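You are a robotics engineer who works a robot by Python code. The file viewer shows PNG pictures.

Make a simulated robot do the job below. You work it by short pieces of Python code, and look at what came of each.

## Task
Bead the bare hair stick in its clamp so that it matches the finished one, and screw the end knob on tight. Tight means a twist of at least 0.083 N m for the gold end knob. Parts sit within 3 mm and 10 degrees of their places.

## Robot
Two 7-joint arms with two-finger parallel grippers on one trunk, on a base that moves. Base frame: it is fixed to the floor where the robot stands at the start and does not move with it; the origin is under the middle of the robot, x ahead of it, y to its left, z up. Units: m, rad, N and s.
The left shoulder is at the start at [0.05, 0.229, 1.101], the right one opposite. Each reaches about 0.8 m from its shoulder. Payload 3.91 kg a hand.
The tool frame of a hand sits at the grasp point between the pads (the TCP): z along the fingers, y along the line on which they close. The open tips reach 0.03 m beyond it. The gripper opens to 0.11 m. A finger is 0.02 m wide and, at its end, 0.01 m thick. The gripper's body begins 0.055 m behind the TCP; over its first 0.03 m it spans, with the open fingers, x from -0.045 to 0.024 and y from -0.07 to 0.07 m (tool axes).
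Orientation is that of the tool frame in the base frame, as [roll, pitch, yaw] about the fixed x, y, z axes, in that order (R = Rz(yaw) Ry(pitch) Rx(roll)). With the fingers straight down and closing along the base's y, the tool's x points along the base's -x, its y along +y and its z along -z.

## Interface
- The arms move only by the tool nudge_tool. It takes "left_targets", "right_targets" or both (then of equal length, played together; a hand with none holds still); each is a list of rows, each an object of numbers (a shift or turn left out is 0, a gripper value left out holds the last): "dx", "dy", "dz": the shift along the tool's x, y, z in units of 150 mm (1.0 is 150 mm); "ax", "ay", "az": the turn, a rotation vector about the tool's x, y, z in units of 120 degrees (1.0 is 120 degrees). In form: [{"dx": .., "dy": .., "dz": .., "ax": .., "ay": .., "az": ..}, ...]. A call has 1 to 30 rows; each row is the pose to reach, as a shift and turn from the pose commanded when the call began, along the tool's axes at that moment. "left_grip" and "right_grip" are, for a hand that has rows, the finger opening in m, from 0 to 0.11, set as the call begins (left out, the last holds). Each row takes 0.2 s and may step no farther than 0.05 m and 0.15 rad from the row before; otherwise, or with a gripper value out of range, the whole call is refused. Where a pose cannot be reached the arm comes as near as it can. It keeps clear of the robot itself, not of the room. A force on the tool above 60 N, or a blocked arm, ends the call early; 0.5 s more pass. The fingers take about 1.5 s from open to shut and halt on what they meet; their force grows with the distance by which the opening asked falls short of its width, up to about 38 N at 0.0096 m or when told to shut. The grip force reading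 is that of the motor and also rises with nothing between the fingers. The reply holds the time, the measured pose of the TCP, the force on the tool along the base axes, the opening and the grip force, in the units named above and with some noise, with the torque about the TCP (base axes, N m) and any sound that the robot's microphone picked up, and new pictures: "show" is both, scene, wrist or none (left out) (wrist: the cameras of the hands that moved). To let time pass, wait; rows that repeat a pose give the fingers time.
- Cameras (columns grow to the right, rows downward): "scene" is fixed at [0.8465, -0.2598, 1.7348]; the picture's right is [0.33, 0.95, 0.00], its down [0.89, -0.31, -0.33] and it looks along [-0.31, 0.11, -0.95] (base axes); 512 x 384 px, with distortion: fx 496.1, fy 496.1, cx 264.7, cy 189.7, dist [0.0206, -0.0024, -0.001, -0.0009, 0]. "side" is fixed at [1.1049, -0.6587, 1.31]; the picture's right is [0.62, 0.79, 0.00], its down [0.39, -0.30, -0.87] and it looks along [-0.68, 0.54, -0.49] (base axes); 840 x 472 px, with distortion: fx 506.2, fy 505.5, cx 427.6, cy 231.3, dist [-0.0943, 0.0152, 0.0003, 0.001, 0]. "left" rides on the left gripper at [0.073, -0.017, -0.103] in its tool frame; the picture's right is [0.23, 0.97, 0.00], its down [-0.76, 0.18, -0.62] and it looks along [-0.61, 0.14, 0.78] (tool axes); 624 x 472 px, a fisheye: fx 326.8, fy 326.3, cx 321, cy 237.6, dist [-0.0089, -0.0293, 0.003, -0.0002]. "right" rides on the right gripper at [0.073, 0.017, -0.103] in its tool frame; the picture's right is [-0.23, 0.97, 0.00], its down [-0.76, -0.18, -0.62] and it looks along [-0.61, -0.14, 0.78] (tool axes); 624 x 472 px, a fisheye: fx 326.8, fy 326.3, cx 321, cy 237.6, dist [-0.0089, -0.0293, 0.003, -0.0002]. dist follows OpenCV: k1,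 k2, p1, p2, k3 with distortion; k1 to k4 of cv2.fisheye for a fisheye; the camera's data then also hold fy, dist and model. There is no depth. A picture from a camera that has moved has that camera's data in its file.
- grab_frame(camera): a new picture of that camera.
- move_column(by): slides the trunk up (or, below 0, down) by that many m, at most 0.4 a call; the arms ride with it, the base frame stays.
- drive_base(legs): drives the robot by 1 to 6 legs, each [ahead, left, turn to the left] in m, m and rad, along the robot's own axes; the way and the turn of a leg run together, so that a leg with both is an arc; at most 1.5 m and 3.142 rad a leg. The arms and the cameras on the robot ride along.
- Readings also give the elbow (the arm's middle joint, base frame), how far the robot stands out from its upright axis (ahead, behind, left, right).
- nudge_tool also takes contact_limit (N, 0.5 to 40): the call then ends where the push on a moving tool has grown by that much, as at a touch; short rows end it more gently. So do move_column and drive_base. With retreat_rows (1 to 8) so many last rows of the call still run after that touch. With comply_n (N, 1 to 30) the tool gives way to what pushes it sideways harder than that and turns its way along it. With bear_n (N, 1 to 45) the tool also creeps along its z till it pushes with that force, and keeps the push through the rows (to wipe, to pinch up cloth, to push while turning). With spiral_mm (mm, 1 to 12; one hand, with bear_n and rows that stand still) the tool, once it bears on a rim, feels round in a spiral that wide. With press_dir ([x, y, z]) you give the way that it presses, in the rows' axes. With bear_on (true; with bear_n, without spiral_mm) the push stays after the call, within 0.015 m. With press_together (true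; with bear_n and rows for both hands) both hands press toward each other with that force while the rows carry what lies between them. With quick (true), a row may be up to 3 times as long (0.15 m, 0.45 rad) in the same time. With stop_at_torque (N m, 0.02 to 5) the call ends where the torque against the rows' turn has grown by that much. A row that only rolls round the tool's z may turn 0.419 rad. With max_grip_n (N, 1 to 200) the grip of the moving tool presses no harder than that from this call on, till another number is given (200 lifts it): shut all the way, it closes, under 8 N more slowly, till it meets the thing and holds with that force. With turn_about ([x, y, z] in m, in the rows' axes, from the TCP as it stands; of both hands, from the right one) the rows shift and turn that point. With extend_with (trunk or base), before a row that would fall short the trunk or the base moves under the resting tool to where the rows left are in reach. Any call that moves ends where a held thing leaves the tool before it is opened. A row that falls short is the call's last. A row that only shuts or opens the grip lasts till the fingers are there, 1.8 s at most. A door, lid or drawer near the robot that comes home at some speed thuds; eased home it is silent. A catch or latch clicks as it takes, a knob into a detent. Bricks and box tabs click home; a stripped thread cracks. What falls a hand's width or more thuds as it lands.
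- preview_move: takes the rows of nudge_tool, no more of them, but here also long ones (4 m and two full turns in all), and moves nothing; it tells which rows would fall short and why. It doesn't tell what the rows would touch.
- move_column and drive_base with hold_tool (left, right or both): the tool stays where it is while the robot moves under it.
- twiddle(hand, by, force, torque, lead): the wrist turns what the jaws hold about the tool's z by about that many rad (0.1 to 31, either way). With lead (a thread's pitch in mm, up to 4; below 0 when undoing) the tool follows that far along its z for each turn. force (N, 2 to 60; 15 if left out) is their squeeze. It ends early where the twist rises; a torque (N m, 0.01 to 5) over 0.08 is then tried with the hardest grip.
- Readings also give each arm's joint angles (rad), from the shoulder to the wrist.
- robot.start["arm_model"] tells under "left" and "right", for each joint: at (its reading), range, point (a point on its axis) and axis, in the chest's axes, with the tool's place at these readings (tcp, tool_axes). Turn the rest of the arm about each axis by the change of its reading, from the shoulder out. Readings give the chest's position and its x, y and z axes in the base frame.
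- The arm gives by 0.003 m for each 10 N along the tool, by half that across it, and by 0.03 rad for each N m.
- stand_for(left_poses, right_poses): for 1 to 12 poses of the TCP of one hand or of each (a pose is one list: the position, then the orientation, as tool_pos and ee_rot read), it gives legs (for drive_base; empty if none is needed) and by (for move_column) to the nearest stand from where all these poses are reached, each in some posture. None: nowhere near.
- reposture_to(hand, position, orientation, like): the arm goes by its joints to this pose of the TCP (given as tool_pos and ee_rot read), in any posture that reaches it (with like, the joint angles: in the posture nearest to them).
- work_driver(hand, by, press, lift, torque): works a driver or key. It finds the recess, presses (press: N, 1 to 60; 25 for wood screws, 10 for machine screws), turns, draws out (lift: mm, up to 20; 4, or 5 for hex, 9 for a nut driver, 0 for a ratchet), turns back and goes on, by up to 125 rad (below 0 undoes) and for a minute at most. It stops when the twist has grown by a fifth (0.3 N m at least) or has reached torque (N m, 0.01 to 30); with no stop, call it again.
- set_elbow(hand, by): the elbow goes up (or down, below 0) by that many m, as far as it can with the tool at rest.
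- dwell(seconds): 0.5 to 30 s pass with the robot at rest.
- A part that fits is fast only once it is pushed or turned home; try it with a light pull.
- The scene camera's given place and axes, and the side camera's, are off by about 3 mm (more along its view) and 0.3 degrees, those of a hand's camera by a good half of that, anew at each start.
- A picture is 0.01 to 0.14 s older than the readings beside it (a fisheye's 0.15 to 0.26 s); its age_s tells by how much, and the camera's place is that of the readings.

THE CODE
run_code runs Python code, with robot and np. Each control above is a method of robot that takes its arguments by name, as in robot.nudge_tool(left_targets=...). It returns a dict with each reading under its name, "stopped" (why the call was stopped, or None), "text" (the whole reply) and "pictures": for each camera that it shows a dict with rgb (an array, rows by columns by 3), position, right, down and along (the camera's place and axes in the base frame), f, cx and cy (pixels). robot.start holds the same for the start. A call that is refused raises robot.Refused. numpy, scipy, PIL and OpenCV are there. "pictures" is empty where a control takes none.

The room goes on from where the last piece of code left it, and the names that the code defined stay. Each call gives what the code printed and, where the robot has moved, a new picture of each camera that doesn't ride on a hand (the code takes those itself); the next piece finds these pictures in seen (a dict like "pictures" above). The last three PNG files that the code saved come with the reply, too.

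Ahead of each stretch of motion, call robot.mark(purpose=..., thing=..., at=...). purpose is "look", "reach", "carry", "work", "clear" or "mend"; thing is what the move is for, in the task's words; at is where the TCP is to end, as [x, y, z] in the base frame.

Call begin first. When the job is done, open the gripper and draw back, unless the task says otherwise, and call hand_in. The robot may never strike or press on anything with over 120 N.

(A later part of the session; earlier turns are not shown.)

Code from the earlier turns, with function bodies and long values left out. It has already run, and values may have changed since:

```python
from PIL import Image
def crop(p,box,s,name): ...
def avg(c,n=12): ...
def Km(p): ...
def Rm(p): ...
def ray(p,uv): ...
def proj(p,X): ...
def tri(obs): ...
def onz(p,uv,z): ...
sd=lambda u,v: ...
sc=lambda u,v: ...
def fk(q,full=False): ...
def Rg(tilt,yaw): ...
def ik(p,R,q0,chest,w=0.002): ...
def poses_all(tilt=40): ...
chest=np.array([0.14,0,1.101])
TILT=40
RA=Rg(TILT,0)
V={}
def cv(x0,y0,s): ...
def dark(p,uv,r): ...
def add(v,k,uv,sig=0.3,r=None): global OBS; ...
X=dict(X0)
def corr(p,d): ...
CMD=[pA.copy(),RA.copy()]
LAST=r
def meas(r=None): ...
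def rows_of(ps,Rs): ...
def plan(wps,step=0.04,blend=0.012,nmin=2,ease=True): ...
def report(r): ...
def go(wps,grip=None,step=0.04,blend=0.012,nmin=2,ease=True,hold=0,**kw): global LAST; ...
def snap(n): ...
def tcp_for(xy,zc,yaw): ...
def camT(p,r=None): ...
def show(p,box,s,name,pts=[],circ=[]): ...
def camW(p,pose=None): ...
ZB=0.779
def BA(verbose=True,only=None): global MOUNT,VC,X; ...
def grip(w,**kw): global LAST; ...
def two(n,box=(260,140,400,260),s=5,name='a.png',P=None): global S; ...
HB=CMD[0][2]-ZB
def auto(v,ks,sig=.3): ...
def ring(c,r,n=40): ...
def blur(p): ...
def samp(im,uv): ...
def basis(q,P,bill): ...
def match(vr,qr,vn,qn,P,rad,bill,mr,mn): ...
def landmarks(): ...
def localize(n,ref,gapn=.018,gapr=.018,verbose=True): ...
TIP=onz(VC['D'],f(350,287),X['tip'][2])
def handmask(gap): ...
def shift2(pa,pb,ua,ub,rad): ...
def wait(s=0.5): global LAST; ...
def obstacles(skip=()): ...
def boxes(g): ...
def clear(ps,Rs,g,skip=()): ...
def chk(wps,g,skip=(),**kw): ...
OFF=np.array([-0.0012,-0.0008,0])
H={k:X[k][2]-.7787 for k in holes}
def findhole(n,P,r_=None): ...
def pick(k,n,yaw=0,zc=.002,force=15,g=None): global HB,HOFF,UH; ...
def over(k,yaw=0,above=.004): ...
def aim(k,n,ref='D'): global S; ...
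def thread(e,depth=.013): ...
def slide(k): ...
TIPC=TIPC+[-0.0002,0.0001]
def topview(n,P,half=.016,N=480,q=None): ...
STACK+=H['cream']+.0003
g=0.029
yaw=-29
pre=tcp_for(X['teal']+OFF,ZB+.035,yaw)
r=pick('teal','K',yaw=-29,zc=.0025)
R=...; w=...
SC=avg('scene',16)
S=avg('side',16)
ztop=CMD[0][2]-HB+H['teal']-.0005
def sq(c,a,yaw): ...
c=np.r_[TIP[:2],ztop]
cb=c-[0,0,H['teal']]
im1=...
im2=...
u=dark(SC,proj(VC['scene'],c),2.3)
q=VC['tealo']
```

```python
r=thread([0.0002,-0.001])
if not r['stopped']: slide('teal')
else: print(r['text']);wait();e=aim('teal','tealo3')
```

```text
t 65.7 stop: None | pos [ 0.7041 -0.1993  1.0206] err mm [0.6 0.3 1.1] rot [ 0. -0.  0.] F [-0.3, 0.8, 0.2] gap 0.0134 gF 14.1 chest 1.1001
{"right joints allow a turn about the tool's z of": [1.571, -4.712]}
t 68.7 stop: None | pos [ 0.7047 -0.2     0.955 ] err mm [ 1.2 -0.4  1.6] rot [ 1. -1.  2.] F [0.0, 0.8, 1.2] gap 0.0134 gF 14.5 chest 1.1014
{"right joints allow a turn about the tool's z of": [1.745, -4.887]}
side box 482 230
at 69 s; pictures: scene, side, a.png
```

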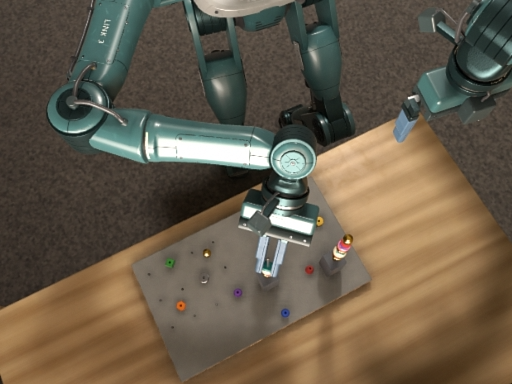

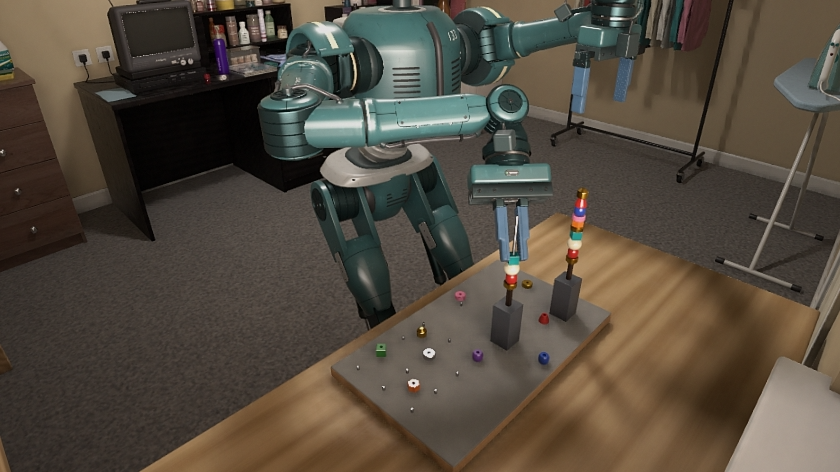

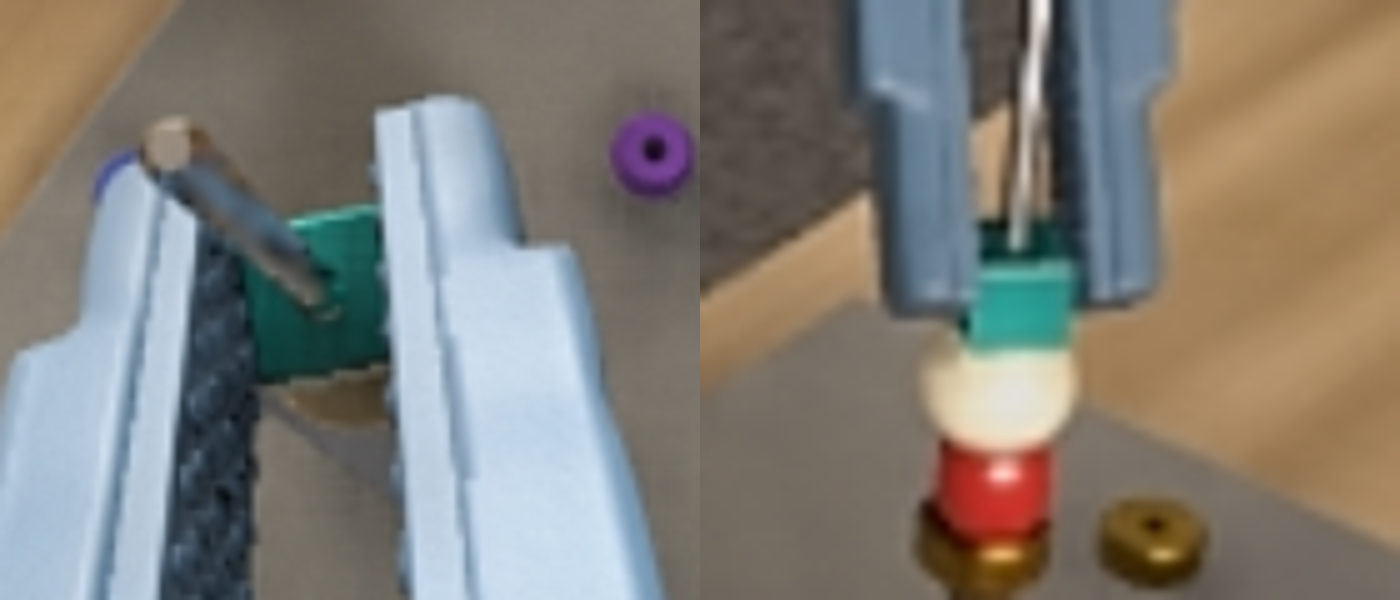

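```python
STACK+=H['teal']+.0003
g=0.029;yaw=0;R=Rg(TILT,yaw)
def fwd(y): return np.array([np.cos(np.radians(y)),np.sin(np.radians(y)),0])
pre=tcp_for(X['goldA']+OFF,ZB+.03,yaw)
w=[(CMD[0]-.045*fwd(-35)+[0,0,.003],CMD[1]),(pre+[0,-0.005,.035],R),(pre,R)]
if chk(w,g,skip=['goldA'])>0.002:
    robot.mark(purpose='clear',thing='teal cube bead',at=list(CMD[0]))
    grip(g)
    robot.mark(purpose='reach',thing='second gold disc bead',at=list(tcp_for(X['goldA']+OFF,ZB+.002,yaw)))
    go(w,step=0.03,hold=1)
    snap('L');two('L');crop(V['L'],(0,0,624,472),2,'b.png');crop(S,(480,180,610,320),8,'c.png');print(findhole('L',X['goldA']+OFF),X['goldA']+OFF)
```

```text
[('bare', 0.0021, 'tip-1'), ('fin', 0.0305, 'body'), ('finclamp', 0.0529, 'tip-1'), ('bareclamp', 0.0678, 'tip1'), ('cone', 0.0725, 'tip1')]
t 69.3 stop: None | pos [ 0.7041 -0.2013  0.9527] err mm [ 0.6 -1.7 -0.7] rot [ 1. -1.  2.] F [-0.2, -0.8, 0.0] gap 0.0286 gF 0.1 chest 1.1014
{'left_mean force': [-0.07, 0.09, 0.34], 'right_mean force': [0.0, 0.04, 0.68], "right joints allow a turn about the tool's z of": [1.745, -4.887]}
t 72.1 stop: None | pos [ 0.6239 -0.0702  0.8388] err mm [-0.1 -0.1  0.4] rot [-0.  0.  6.] F [-0.3, 0.5, 0.4] gap 0.0286 gF 0.1 chest 1.1017
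{"right joints allow a turn about the tool's z of": [1.745, -5.236]}
side box 501 240
(array([335.2572, 204.196 ]), array([ 0.6369, -0.0717,  0.7856])) [ 0.6365 -0.0701  0.7856]
at 72 s; pictures: scene, side, a.png, b.png, c.png
```

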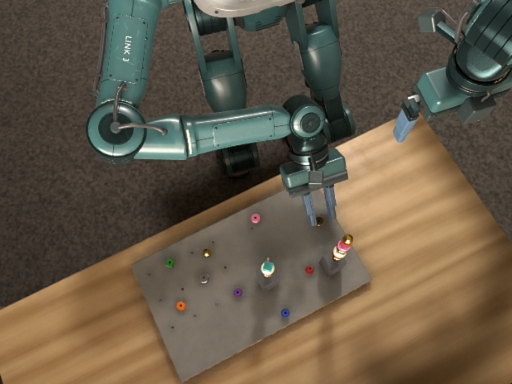

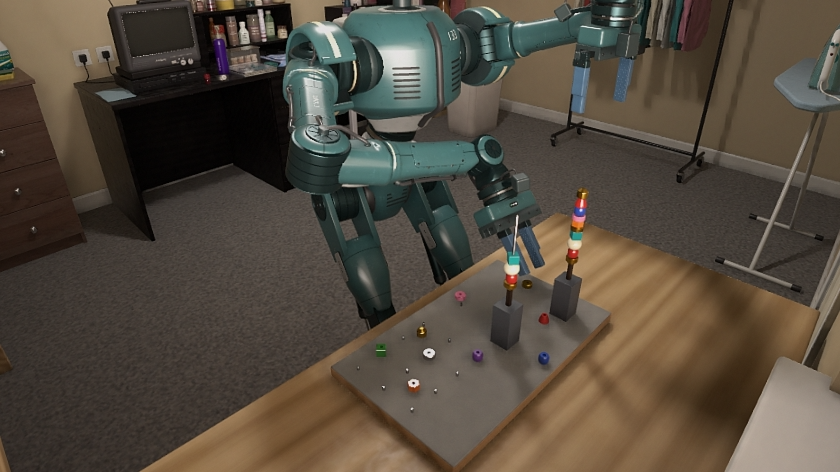

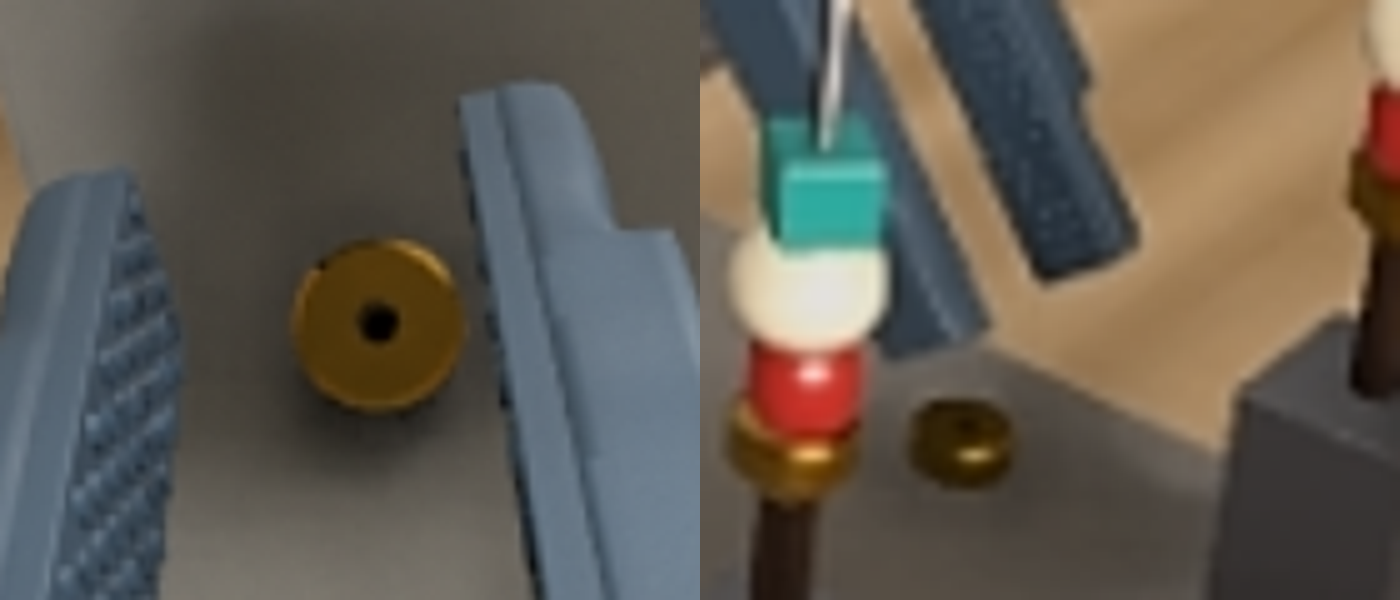

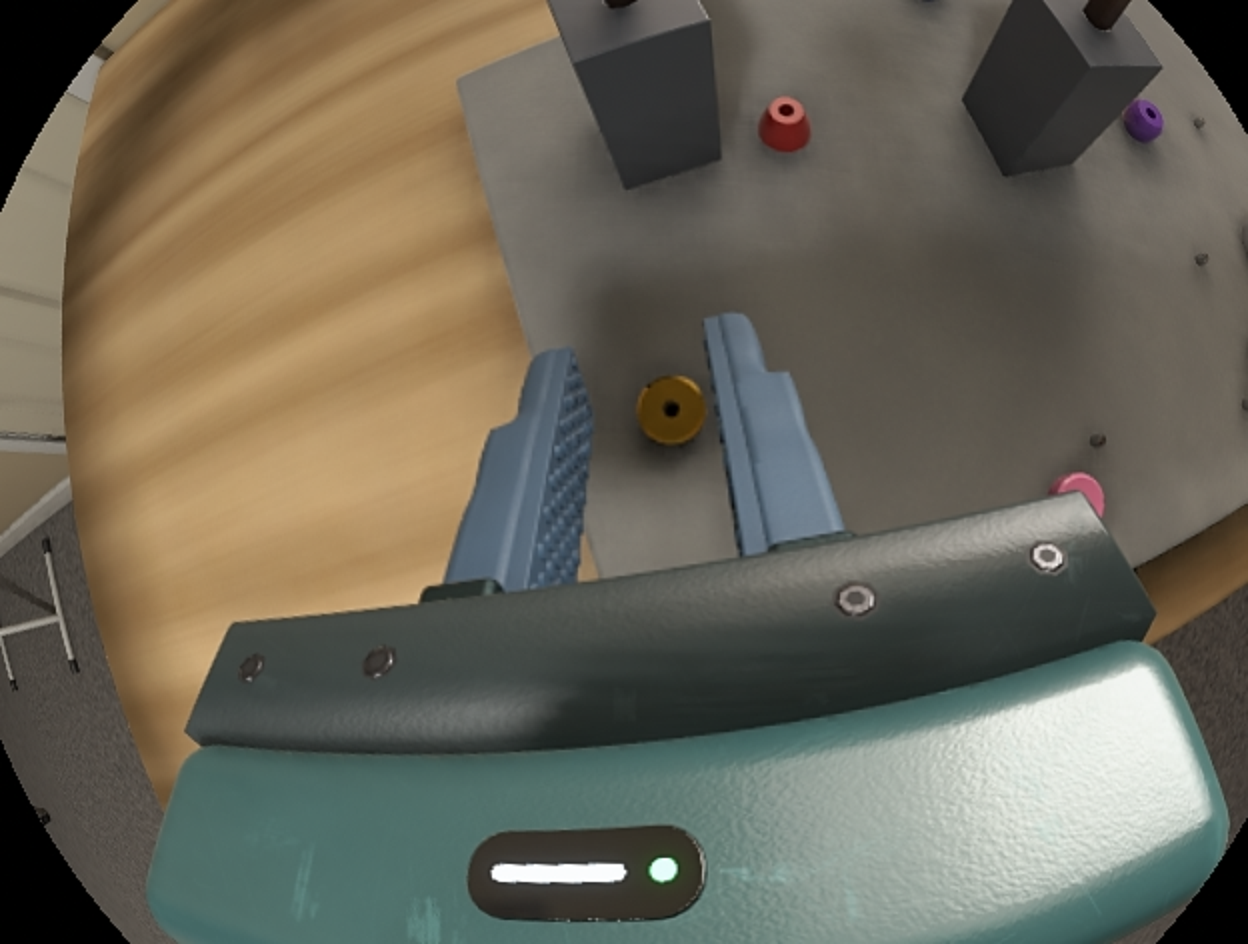

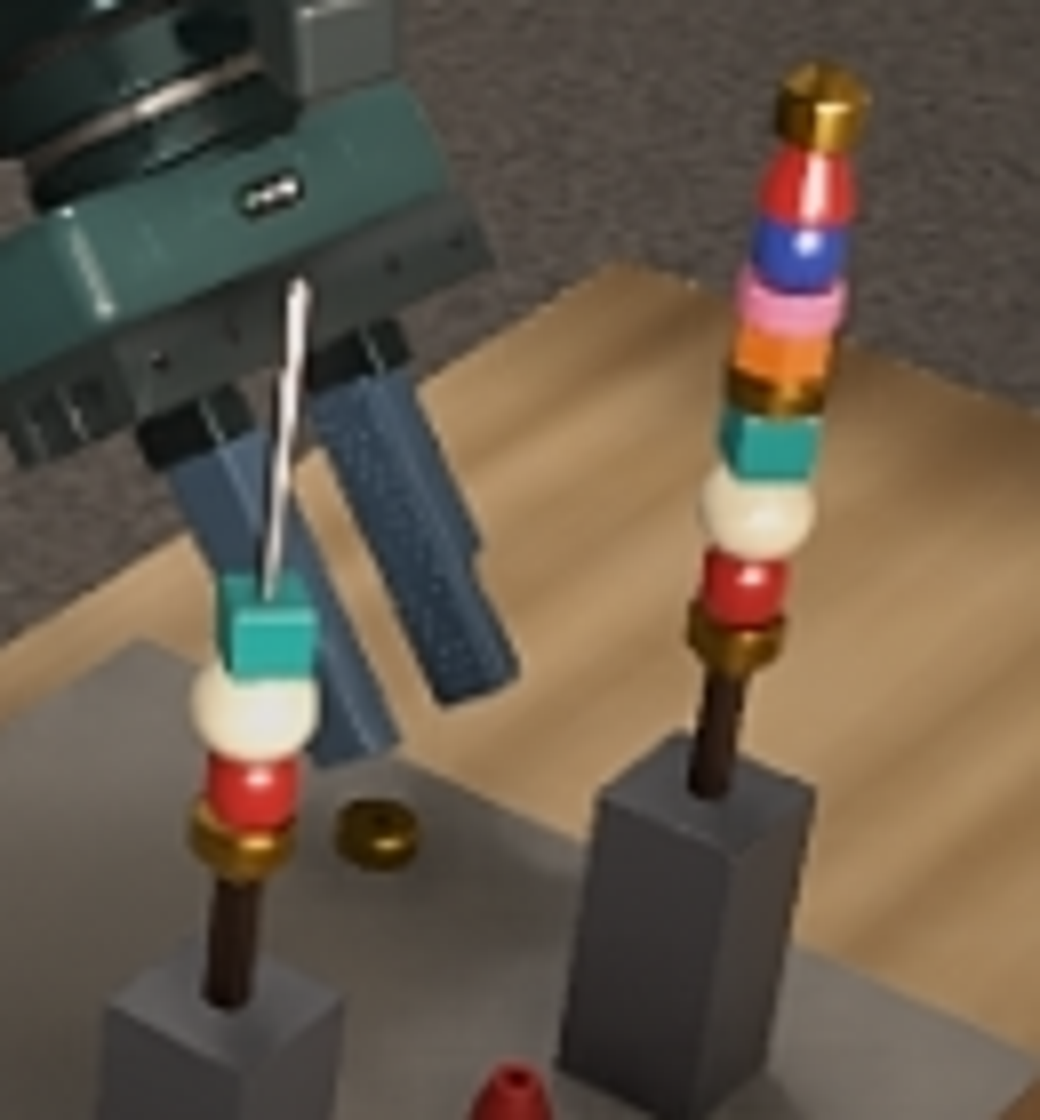

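```python
H['goldA']=H['goldB']
r=pick('goldA','L',yaw=0,zc=.002)
if .015<r['right_finger_gap']<.021:
    p,R=over('goldA')
    w=[(CMD[0]+[0,0,.05],CMD[1]),(p+[-.04,.035,.0],R),(p+[-.022,.015,.013],R),(p+[0,0,.011],R),(p,R)]
    if chk(w,0,skip=['pingoldA'])>0.002:
        robot.mark(purpose='carry',thing='second gold disc bead',at=[p[0],p[1],STACK+HB])
        go(w,step=.03,blend=.007,hold=2);e=aim('goldA','goldAo')
        show(V['goldAg'],(295,165,355,225),12,'b.png',[UH])
```

```text
bead [ 0.6369 -0.0717  0.7856] [ 0.4019 -1.6917  0.    ]
t 73.6 stop: None | pos [ 0.6234 -0.0715  0.8101] err mm [-1.   0.2 -0.3] rot [-1.  1.  3.] F [-0.8, 0.5, 0.0] gap 0.0286 gF 0.0 chest 1.1016
{"right joints allow a turn about the tool's z of": [1.745, -5.236]}
t 74.6 stop: None | pos [ 0.6233 -0.0714  0.81  ] err mm [-1.1  0.3 -0.4] rot [-1.  1.  3.] F [-1.2, 0.0, 0.3] gap 0.0181 gF 14.5 chest 1.1016
{'left_mean force': [-0.02, 0.16, -0.09], 'right_mean force': [0.15, 0.12, 0.34], "right joints allow a turn about the tool's z of": [1.745, -5.236]}
hole px [325.4031 199.2015] offset [ 0.0124  0.0002 -0.0248]
[('bare', 0.0076, 'tip-1'), ('fin', 0.0548, 'tip-1'), ('finclamp', 0.0556, 'tip-1'), ('pink', 0.0615, 'body'), ('cone', 0.0705, 'tip1')]
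t 77.9 stop: None | pos [ 0.7005 -0.2067  1.0322] err mm [ 0.2 -0.7  0.2] rot [-1.  1.  3.] F [0.2, -0.4, -0.3] gap 0.0181 gF 13.7 chest 1.1011
{'left_mean force': [-0.38, 0.42, 0.52], 'right_mean force': [-0.44, -0.19, -0.06], "right joints allow a turn about the tool's z of": [2.618, -4.189]}
n 13 rms 0.59 cam vs cmd [-0.19  1.14  2.19] [ 0.2 -2.6 -0.9]
hole px now [325.3414 199.1749] was [325.4031 199.2015] | needed by pictures mm [1.4835 0.3049]
at 78 s; pictures: scene, side, a.png, b.png
```

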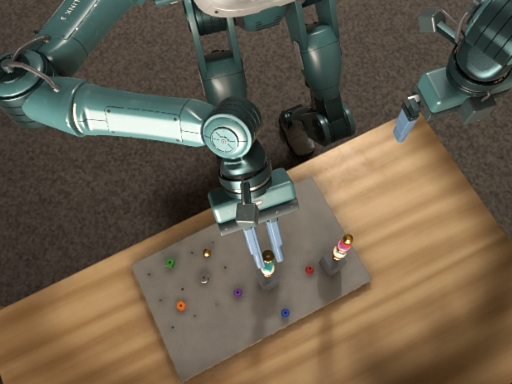

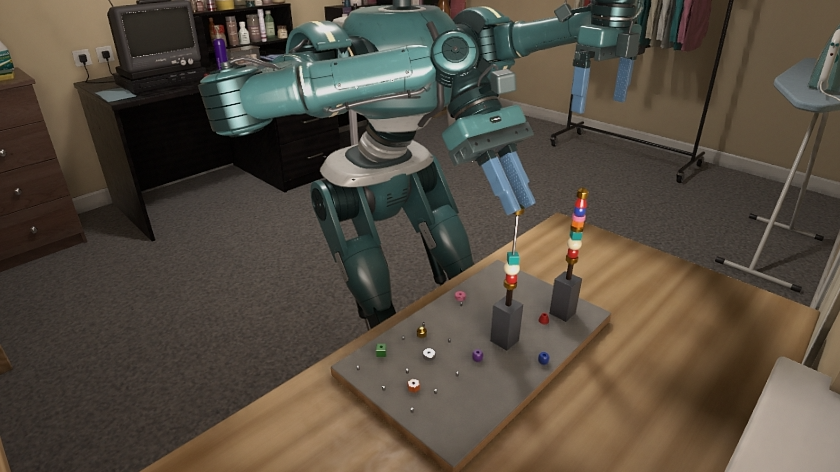

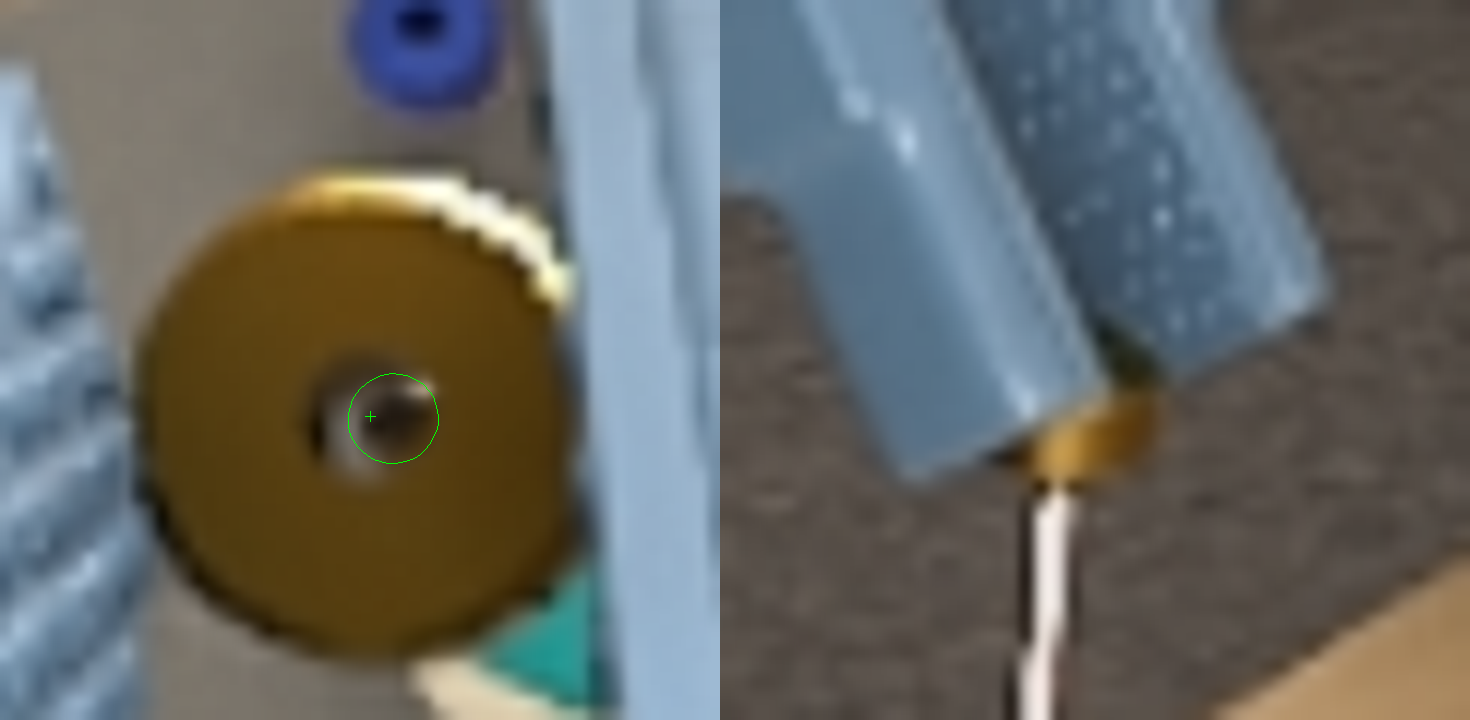

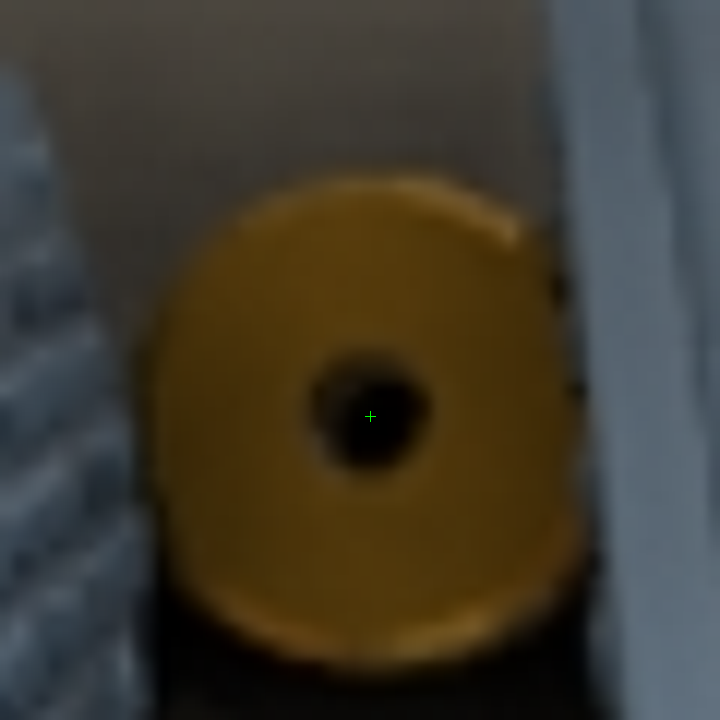

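```python
r=thread([0.0011,0.0001])
if not r['stopped']: slide('goldA')
else: print(r['text']);wait();e=aim('goldA','goldAo3')
```

```text
t 80.1 stop: None | pos [ 0.7018 -0.206   1.0199] err mm [ 0.4 -0.1  0.9] rot [-0.  0.  6.] F [-0.4, 0.1, 0.1] gap 0.0181 gF 13.8 chest 1.1011
{"right joints allow a turn about the tool's z of": [2.618, -4.189]}
t 82.6 stop: None | pos [ 0.7026 -0.2065  0.9672] err mm [ 1.2 -0.6  0.7] rot [-0.  0.  4.] F [-1.4, 0.3, 1.3] gap 0.0181 gF 13.4 chest 1.1012
{"right joints allow a turn about the tool's z of": [2.618, -4.363]}
side box 486 221
at 83 s; pictures: scene, side, a.png
```

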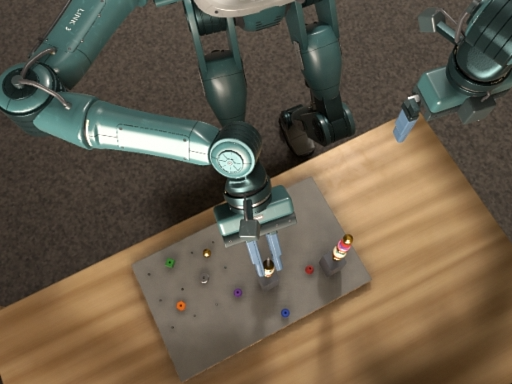

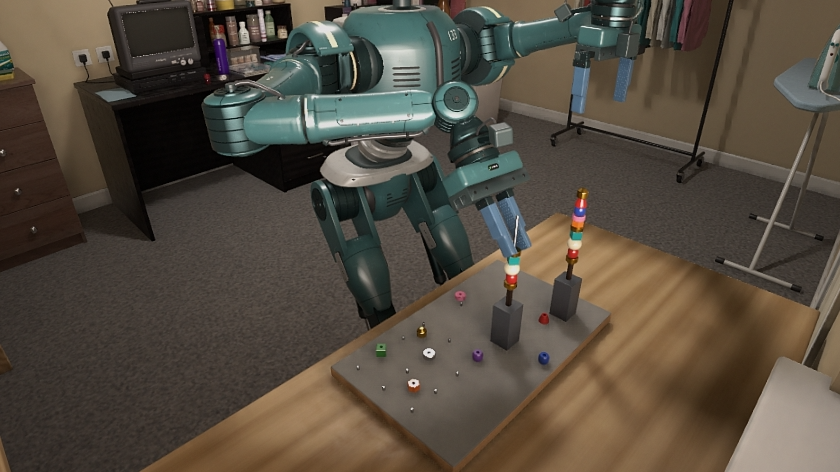

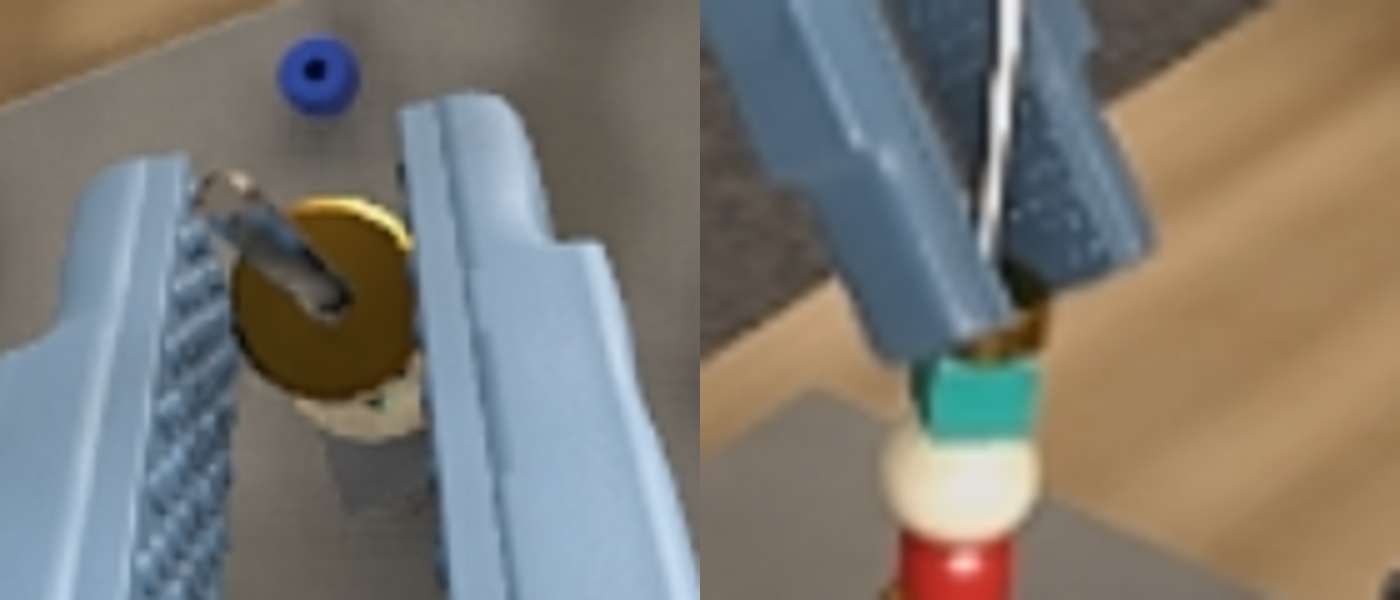

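```python
STACK+=H['goldA']+.0002
TIPC=TIPC+[0.0003,0]
g=0.029;yaw=31;R=Rg(TILT,yaw)
pre=tcp_for(X['orange']+OFF*.5,ZB+.03,yaw)
w=[(CMD[0]-.048*fwd(0)+[0,0,.003],CMD[1]),(pre+[0,0.005,.04],R),(pre,R)]
print(robot.preview_move(right_targets=rows_of(*plan(w,step=.03)))['text'])
if chk(w,g,skip=['orange'])>0.0015:
    robot.mark(purpose='clear',thing='second gold disc bead',at=list(CMD[0]))
    grip(g)
    robot.mark(purpose='reach',thing='orange hexagon bead',at=list(tcp_for(X['orange']+OFF,ZB+.002,yaw)))
    go(w,step=0.03,hold=1)
    snap('M');two('M');crop(V['M'],(0,0,624,472),2,'b.png');crop(S,(480,180,610,320),8,'c.png');print(findhole('M',X['orange']+OFF),X['orange']+OFF)
```

```text
every row is in reach
[('bare', 0.0026, 'tip-1'), ('p4', 0.03, 'tip-1'), ('p3', 0.031, 'tip1'), ('silver', 0.0386, 'tip-1'), ('p2', 0.0406, 'tip-1')]
t 83.1 stop: None | pos [ 0.7017 -0.2061  0.9651] err mm [ 0.3 -0.2 -1.4] rot [-0.  0.  4.] F [-0.1, 0.8, -0.2] gap 0.029 gF 0.0 chest 1.1011
{'left_mean force': [-0.26, -0.18, 0.01], 'right_mean force': [-0.08, -0.09, 0.24], "right joints allow a turn about the tool's z of": [2.618, -4.363]}
t 86.2 stop: None | pos [ 0.695  -0.3801  0.8379] err mm [ 0.9  0.3 -0.5] rot [-4.  4. -1.] F [-0.4, 0.3, 0.1] gap 0.029 gF 0.0 chest 1.1036
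{"right joints allow a turn about the tool's z of": [3.316, -2.618]}
side box 387 339
(array([330.0494, 205.9161]), array([ 0.704 , -0.3732,  0.7881])) [ 0.7042 -0.3743  0.7881]
at 86 s; pictures: scene, side, a.png, b.png, c.png
```

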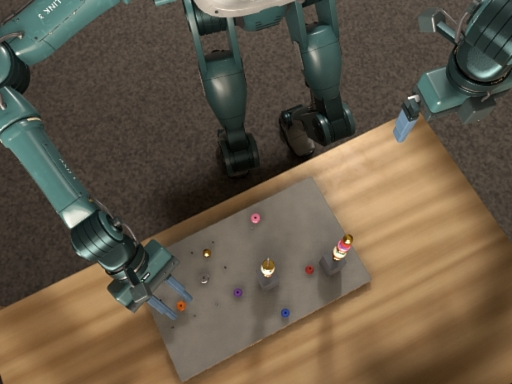

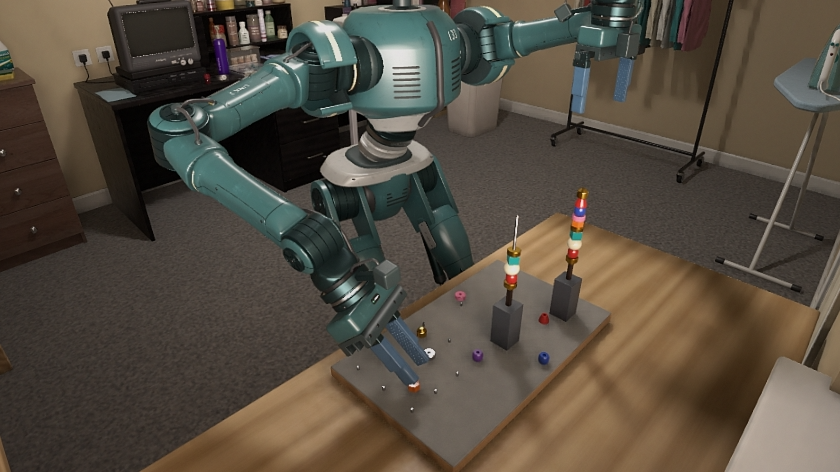

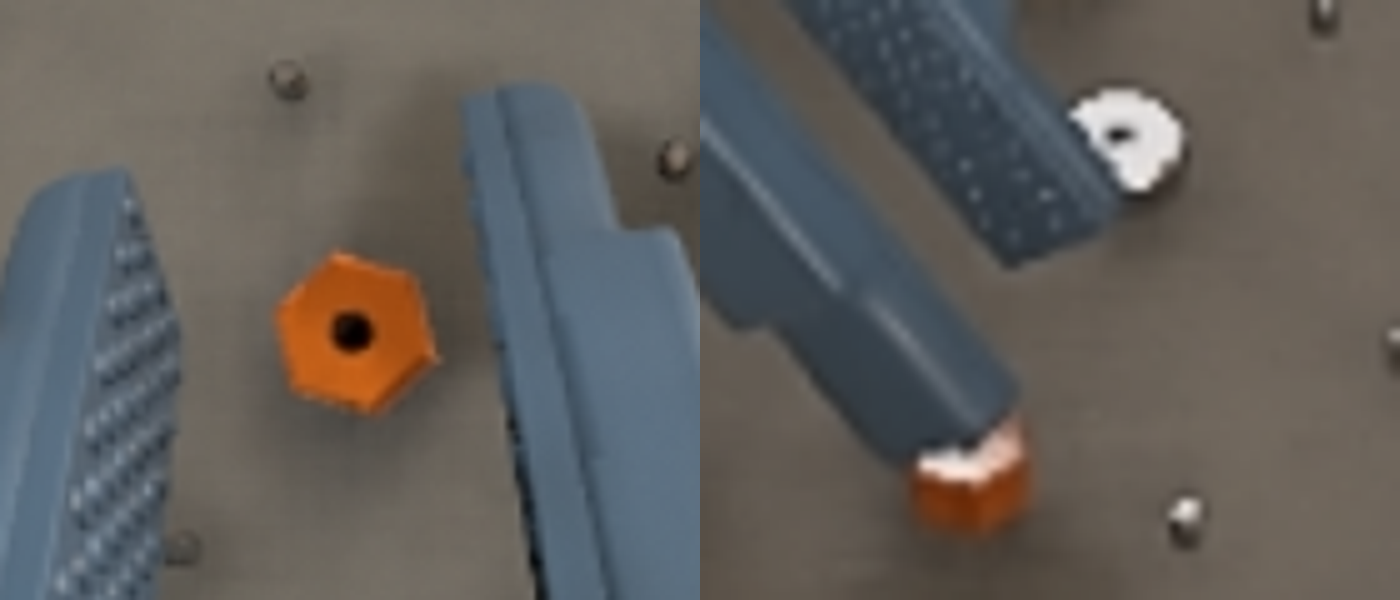

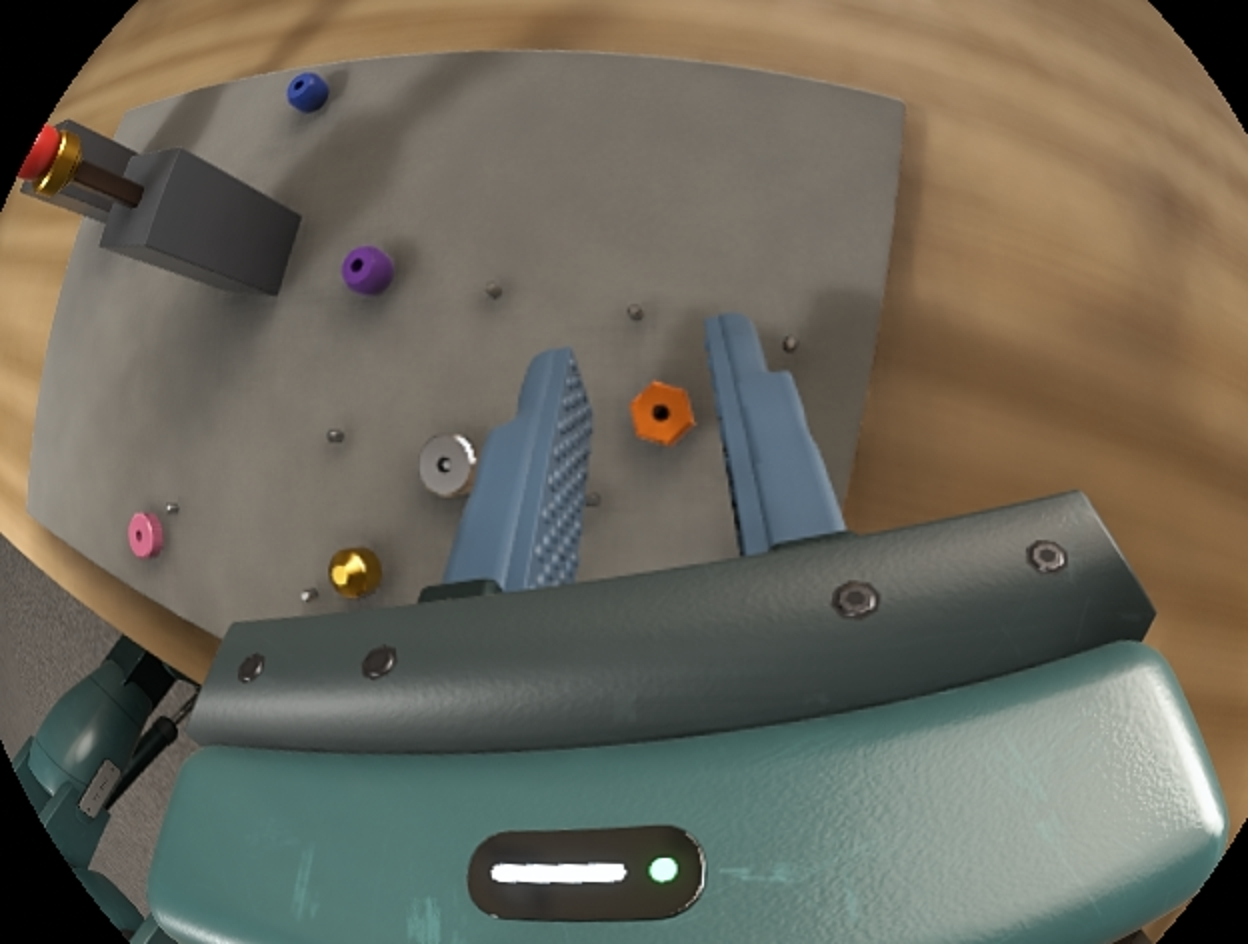

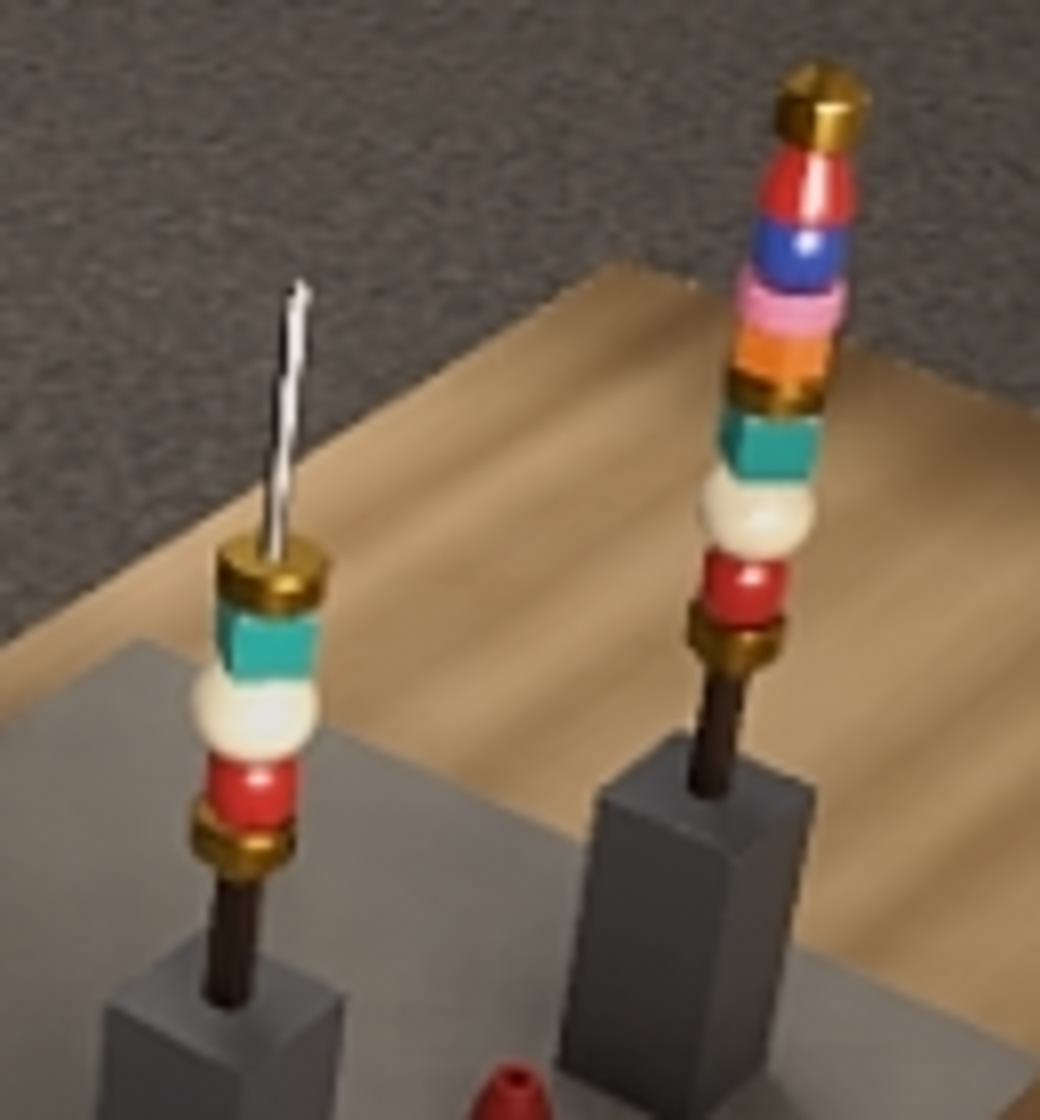

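```python
r=pick('orange','M',yaw=31,zc=.002)
if .012<r['right_finger_gap']<.018:
    p,R=over('orange',12)
    w=[(CMD[0]+[0,0,.05],CMD[1]),(p+[-.015,-.06,.0],R),(p+[-.008,-.03,.013],R),(p+[0,0,.011],R),(p,R)]
    if chk(w,0.0,skip=['pinorange'])>0.002 and chk(w,0.015,skip=['pinorange'])>0.002:
        robot.mark(purpose='carry',thing='orange hexagon bead',at=[p[0],p[1],STACK+HB])
        go(w,step=.03,blend=.007,hold=2);e=aim('orange','orangeo')
        show(V['orangeg'],(295,165,355,225),12,'b.png',[UH])
```

```text
bead [ 0.704  -0.3732  0.7881] [-0.2347  1.1657  0.    ]
t 87.8 stop: None | pos [ 0.6944 -0.38    0.811 ] err mm [ 1.2 -0.4  0.6] rot [-4.  4. -1.] F [-0.7, 0.8, -0.9] gap 0.029 gF 0.0 chest 1.1015
{"right joints allow a turn about the tool's z of": [3.491, -2.618]}
t 88.7 stop: None | pos [ 0.6944 -0.38    0.8108] err mm [ 1.2 -0.4  0.4] rot [-4.  4. -1.] F [-0.2, 0.0, 1.1] gap 0.017 gF 14.1 chest 1.1015
{'left_mean force': [-0.03, -0.15, -0.07], 'right_mean force': [-0.14, -0.26, -0.01], "right joints allow a turn about the tool's z of": [3.491, -2.618]}
hole px [324.9316 198.4849] offset [ 0.0106  0.0065 -0.0223]
[('bare', 0.0076, 'tip1'), ('p4', 0.0171, 'tip-1'), ('p2', 0.0203, 'tip-1'), ('p5', 0.0254, 'fin1'), ('p3', 0.0289, 'tip1')]
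[('bare', 0.0092, 'tip-1'), ('p4', 0.0129, 'tip-1'), ('p2', 0.0208, 'tip-1'), ('p3', 0.0219, 'tip1'), ('p5', 0.0254, 'tip1')]
t 92.0 stop: None | pos [ 0.7017 -0.2081  1.0317] err mm [ 0.8  0.4 -0.3] rot [-2. -2.  3.] F [0.3, -0.1, -1.2] gap 0.017 gF 13.5 chest 1.1018
{'left_mean force': [0.01, -0.51, 0.4], 'right_mean force': [0.06, 0.33, 0.19], "right joints allow a turn about the tool's z of": [2.269, -3.84]}
n 9 rms 0.45 cam vs cmd [1.06 2.46 1.33] [-1.9 -4.5 -1.2]
hole px now [324.6429 198.0363] was [324.9316 198.4849] | needed by pictures mm [-0.4209 -0.738 ]
at 92 s; pictures: scene, side, a.png, b.png
```

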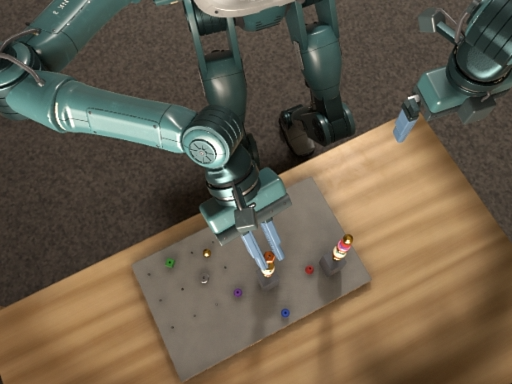

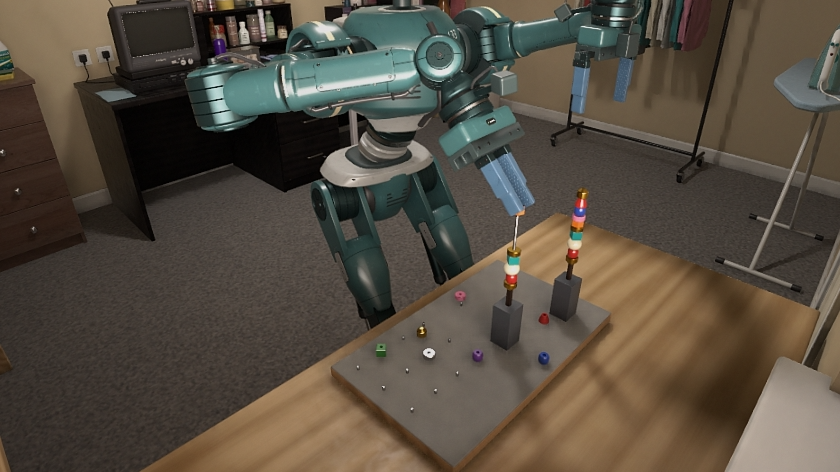

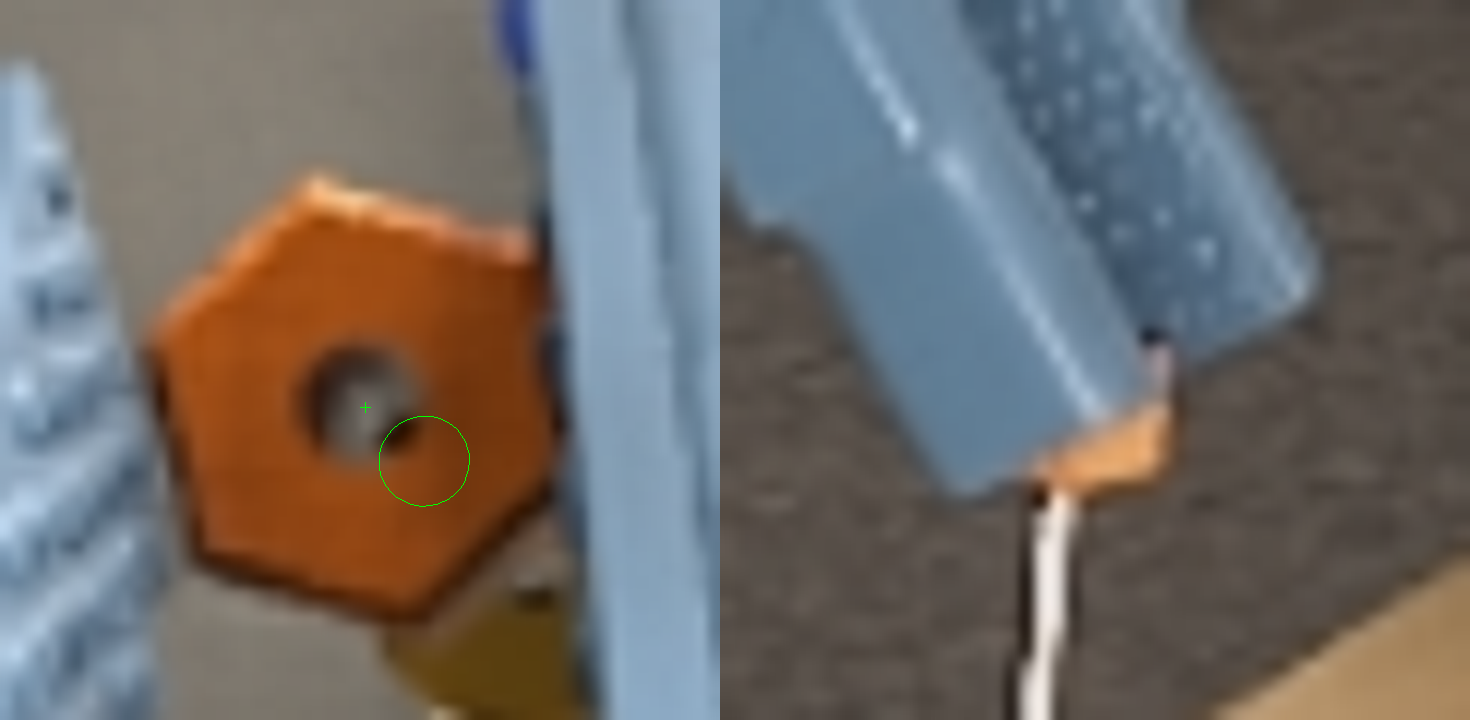

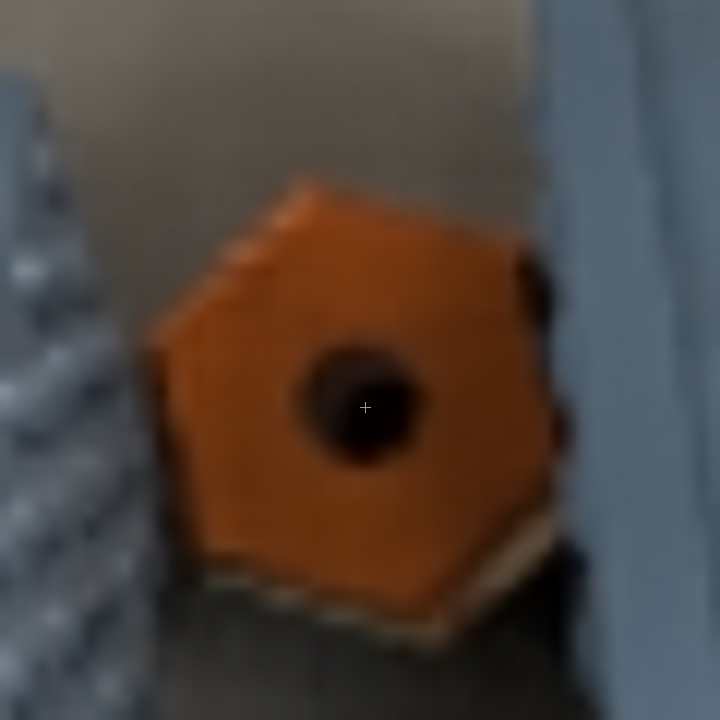

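```python
r=thread([-0.0005,-0.0008])
if not r['stopped']: slide('orange')
else: print(r['text']);wait();e=aim('orange','orangeo3')
for y in(0,-10,-20,-30,-38):
    print(y,clear([tcp_for(X['pink'],ZB+.001,y)],[Rg(TILT,y)],.028,skip=['pink'])[:2],clear([tcp_for(X['pink'],ZB+.001,y)],[Rg(TILT,y)],.018,skip=['pink'])[:1],ik(tcp_for(X['pink'],ZB+.001,y),Rg(TILT,y),np.array(LAST['right_joint angles']),chest))
```

```text
t 94.2 stop: None | pos [ 0.7    -0.2092  1.0199] err mm [-0.4  0.1  0.9] rot [-4. -3.  4.] F [-0.6, -0.6, 0.0] gap 0.017 gF 13.8 chest 1.1018
{"right joints allow a turn about the tool's z of": [2.269, -3.84]}
t 96.4 stop: None | pos [ 0.7005 -0.2096  0.9765] err mm [ 0.1 -0.3  2.4] rot [-2. -5.  2.] F [-0.5, 0.0, 2.5] gap 0.017 gF 13.9 chest 1.1018
{"right joints allow a turn about the tool's z of": [2.269, -4.014]}
side box 486 216
0 [('p7', (np.float64(0.0074), 'tip1')), ('pincream', (np.float64(0.0477), 'tip1'))] [('p7', (np.float64(0.0073), 'tip1'))] (array([ 1.1771,  0.9398, -1.6944,  2.2272, -2.7457,  1.2777,  1.529 ]), np.float64(3.4514127006254196e-05))
-10 [('p7', (np.float64(0.0094), 'tip1')), ('pincream', (np.float64(0.0503), 'tip1'))] [('p7', (np.float64(0.0087), 'tip1'))] (array([ 1.1815,  0.8552, -1.6947,  2.2048, -2.735 ,  1.444 ,  1.6916]), np.float64(3.492389469944954e-05))
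-20 [('p7', (np.float64(0.0118), 'tip1')), ('pincream', (np.float64(0.0501), 'tip-1'))] [('p7', (np.float64(0.0098), 'tip1'))] (array([ 1.1891,  0.7704, -1.692 ,  2.1638, -2.6966,  1.5917,  1.8439]), np.float64(3.52915428471533e-05))
-30 [('p7', (np.float64(0.0144), 'tip1')), ('pincream', (np.float64(0.0474), 'tip-1'))] [('p7', (np.float64(0.0115), 'tip1'))] (array([ 1.1974,  0.69  , -1.6848,  2.1063, -2.6379,  1.7176,  1.9887]), np.float64(3.570931888937777e-05))
-38 [('p7', (np.float64(0.0164), 'tip-1')), ('pincream', (np.float64(0.0444), 'tip-1'))] [('p7', (np.float64(0.0132), 'tip-1'))] (array([ 1.2038,  0.6307, -1.6761,  2.0503, -2.5808,  1.8022,  2.1   ]), np.float64(3.6115595515966904e-05))
at 96 s; pictures: scene, side, a.png
```

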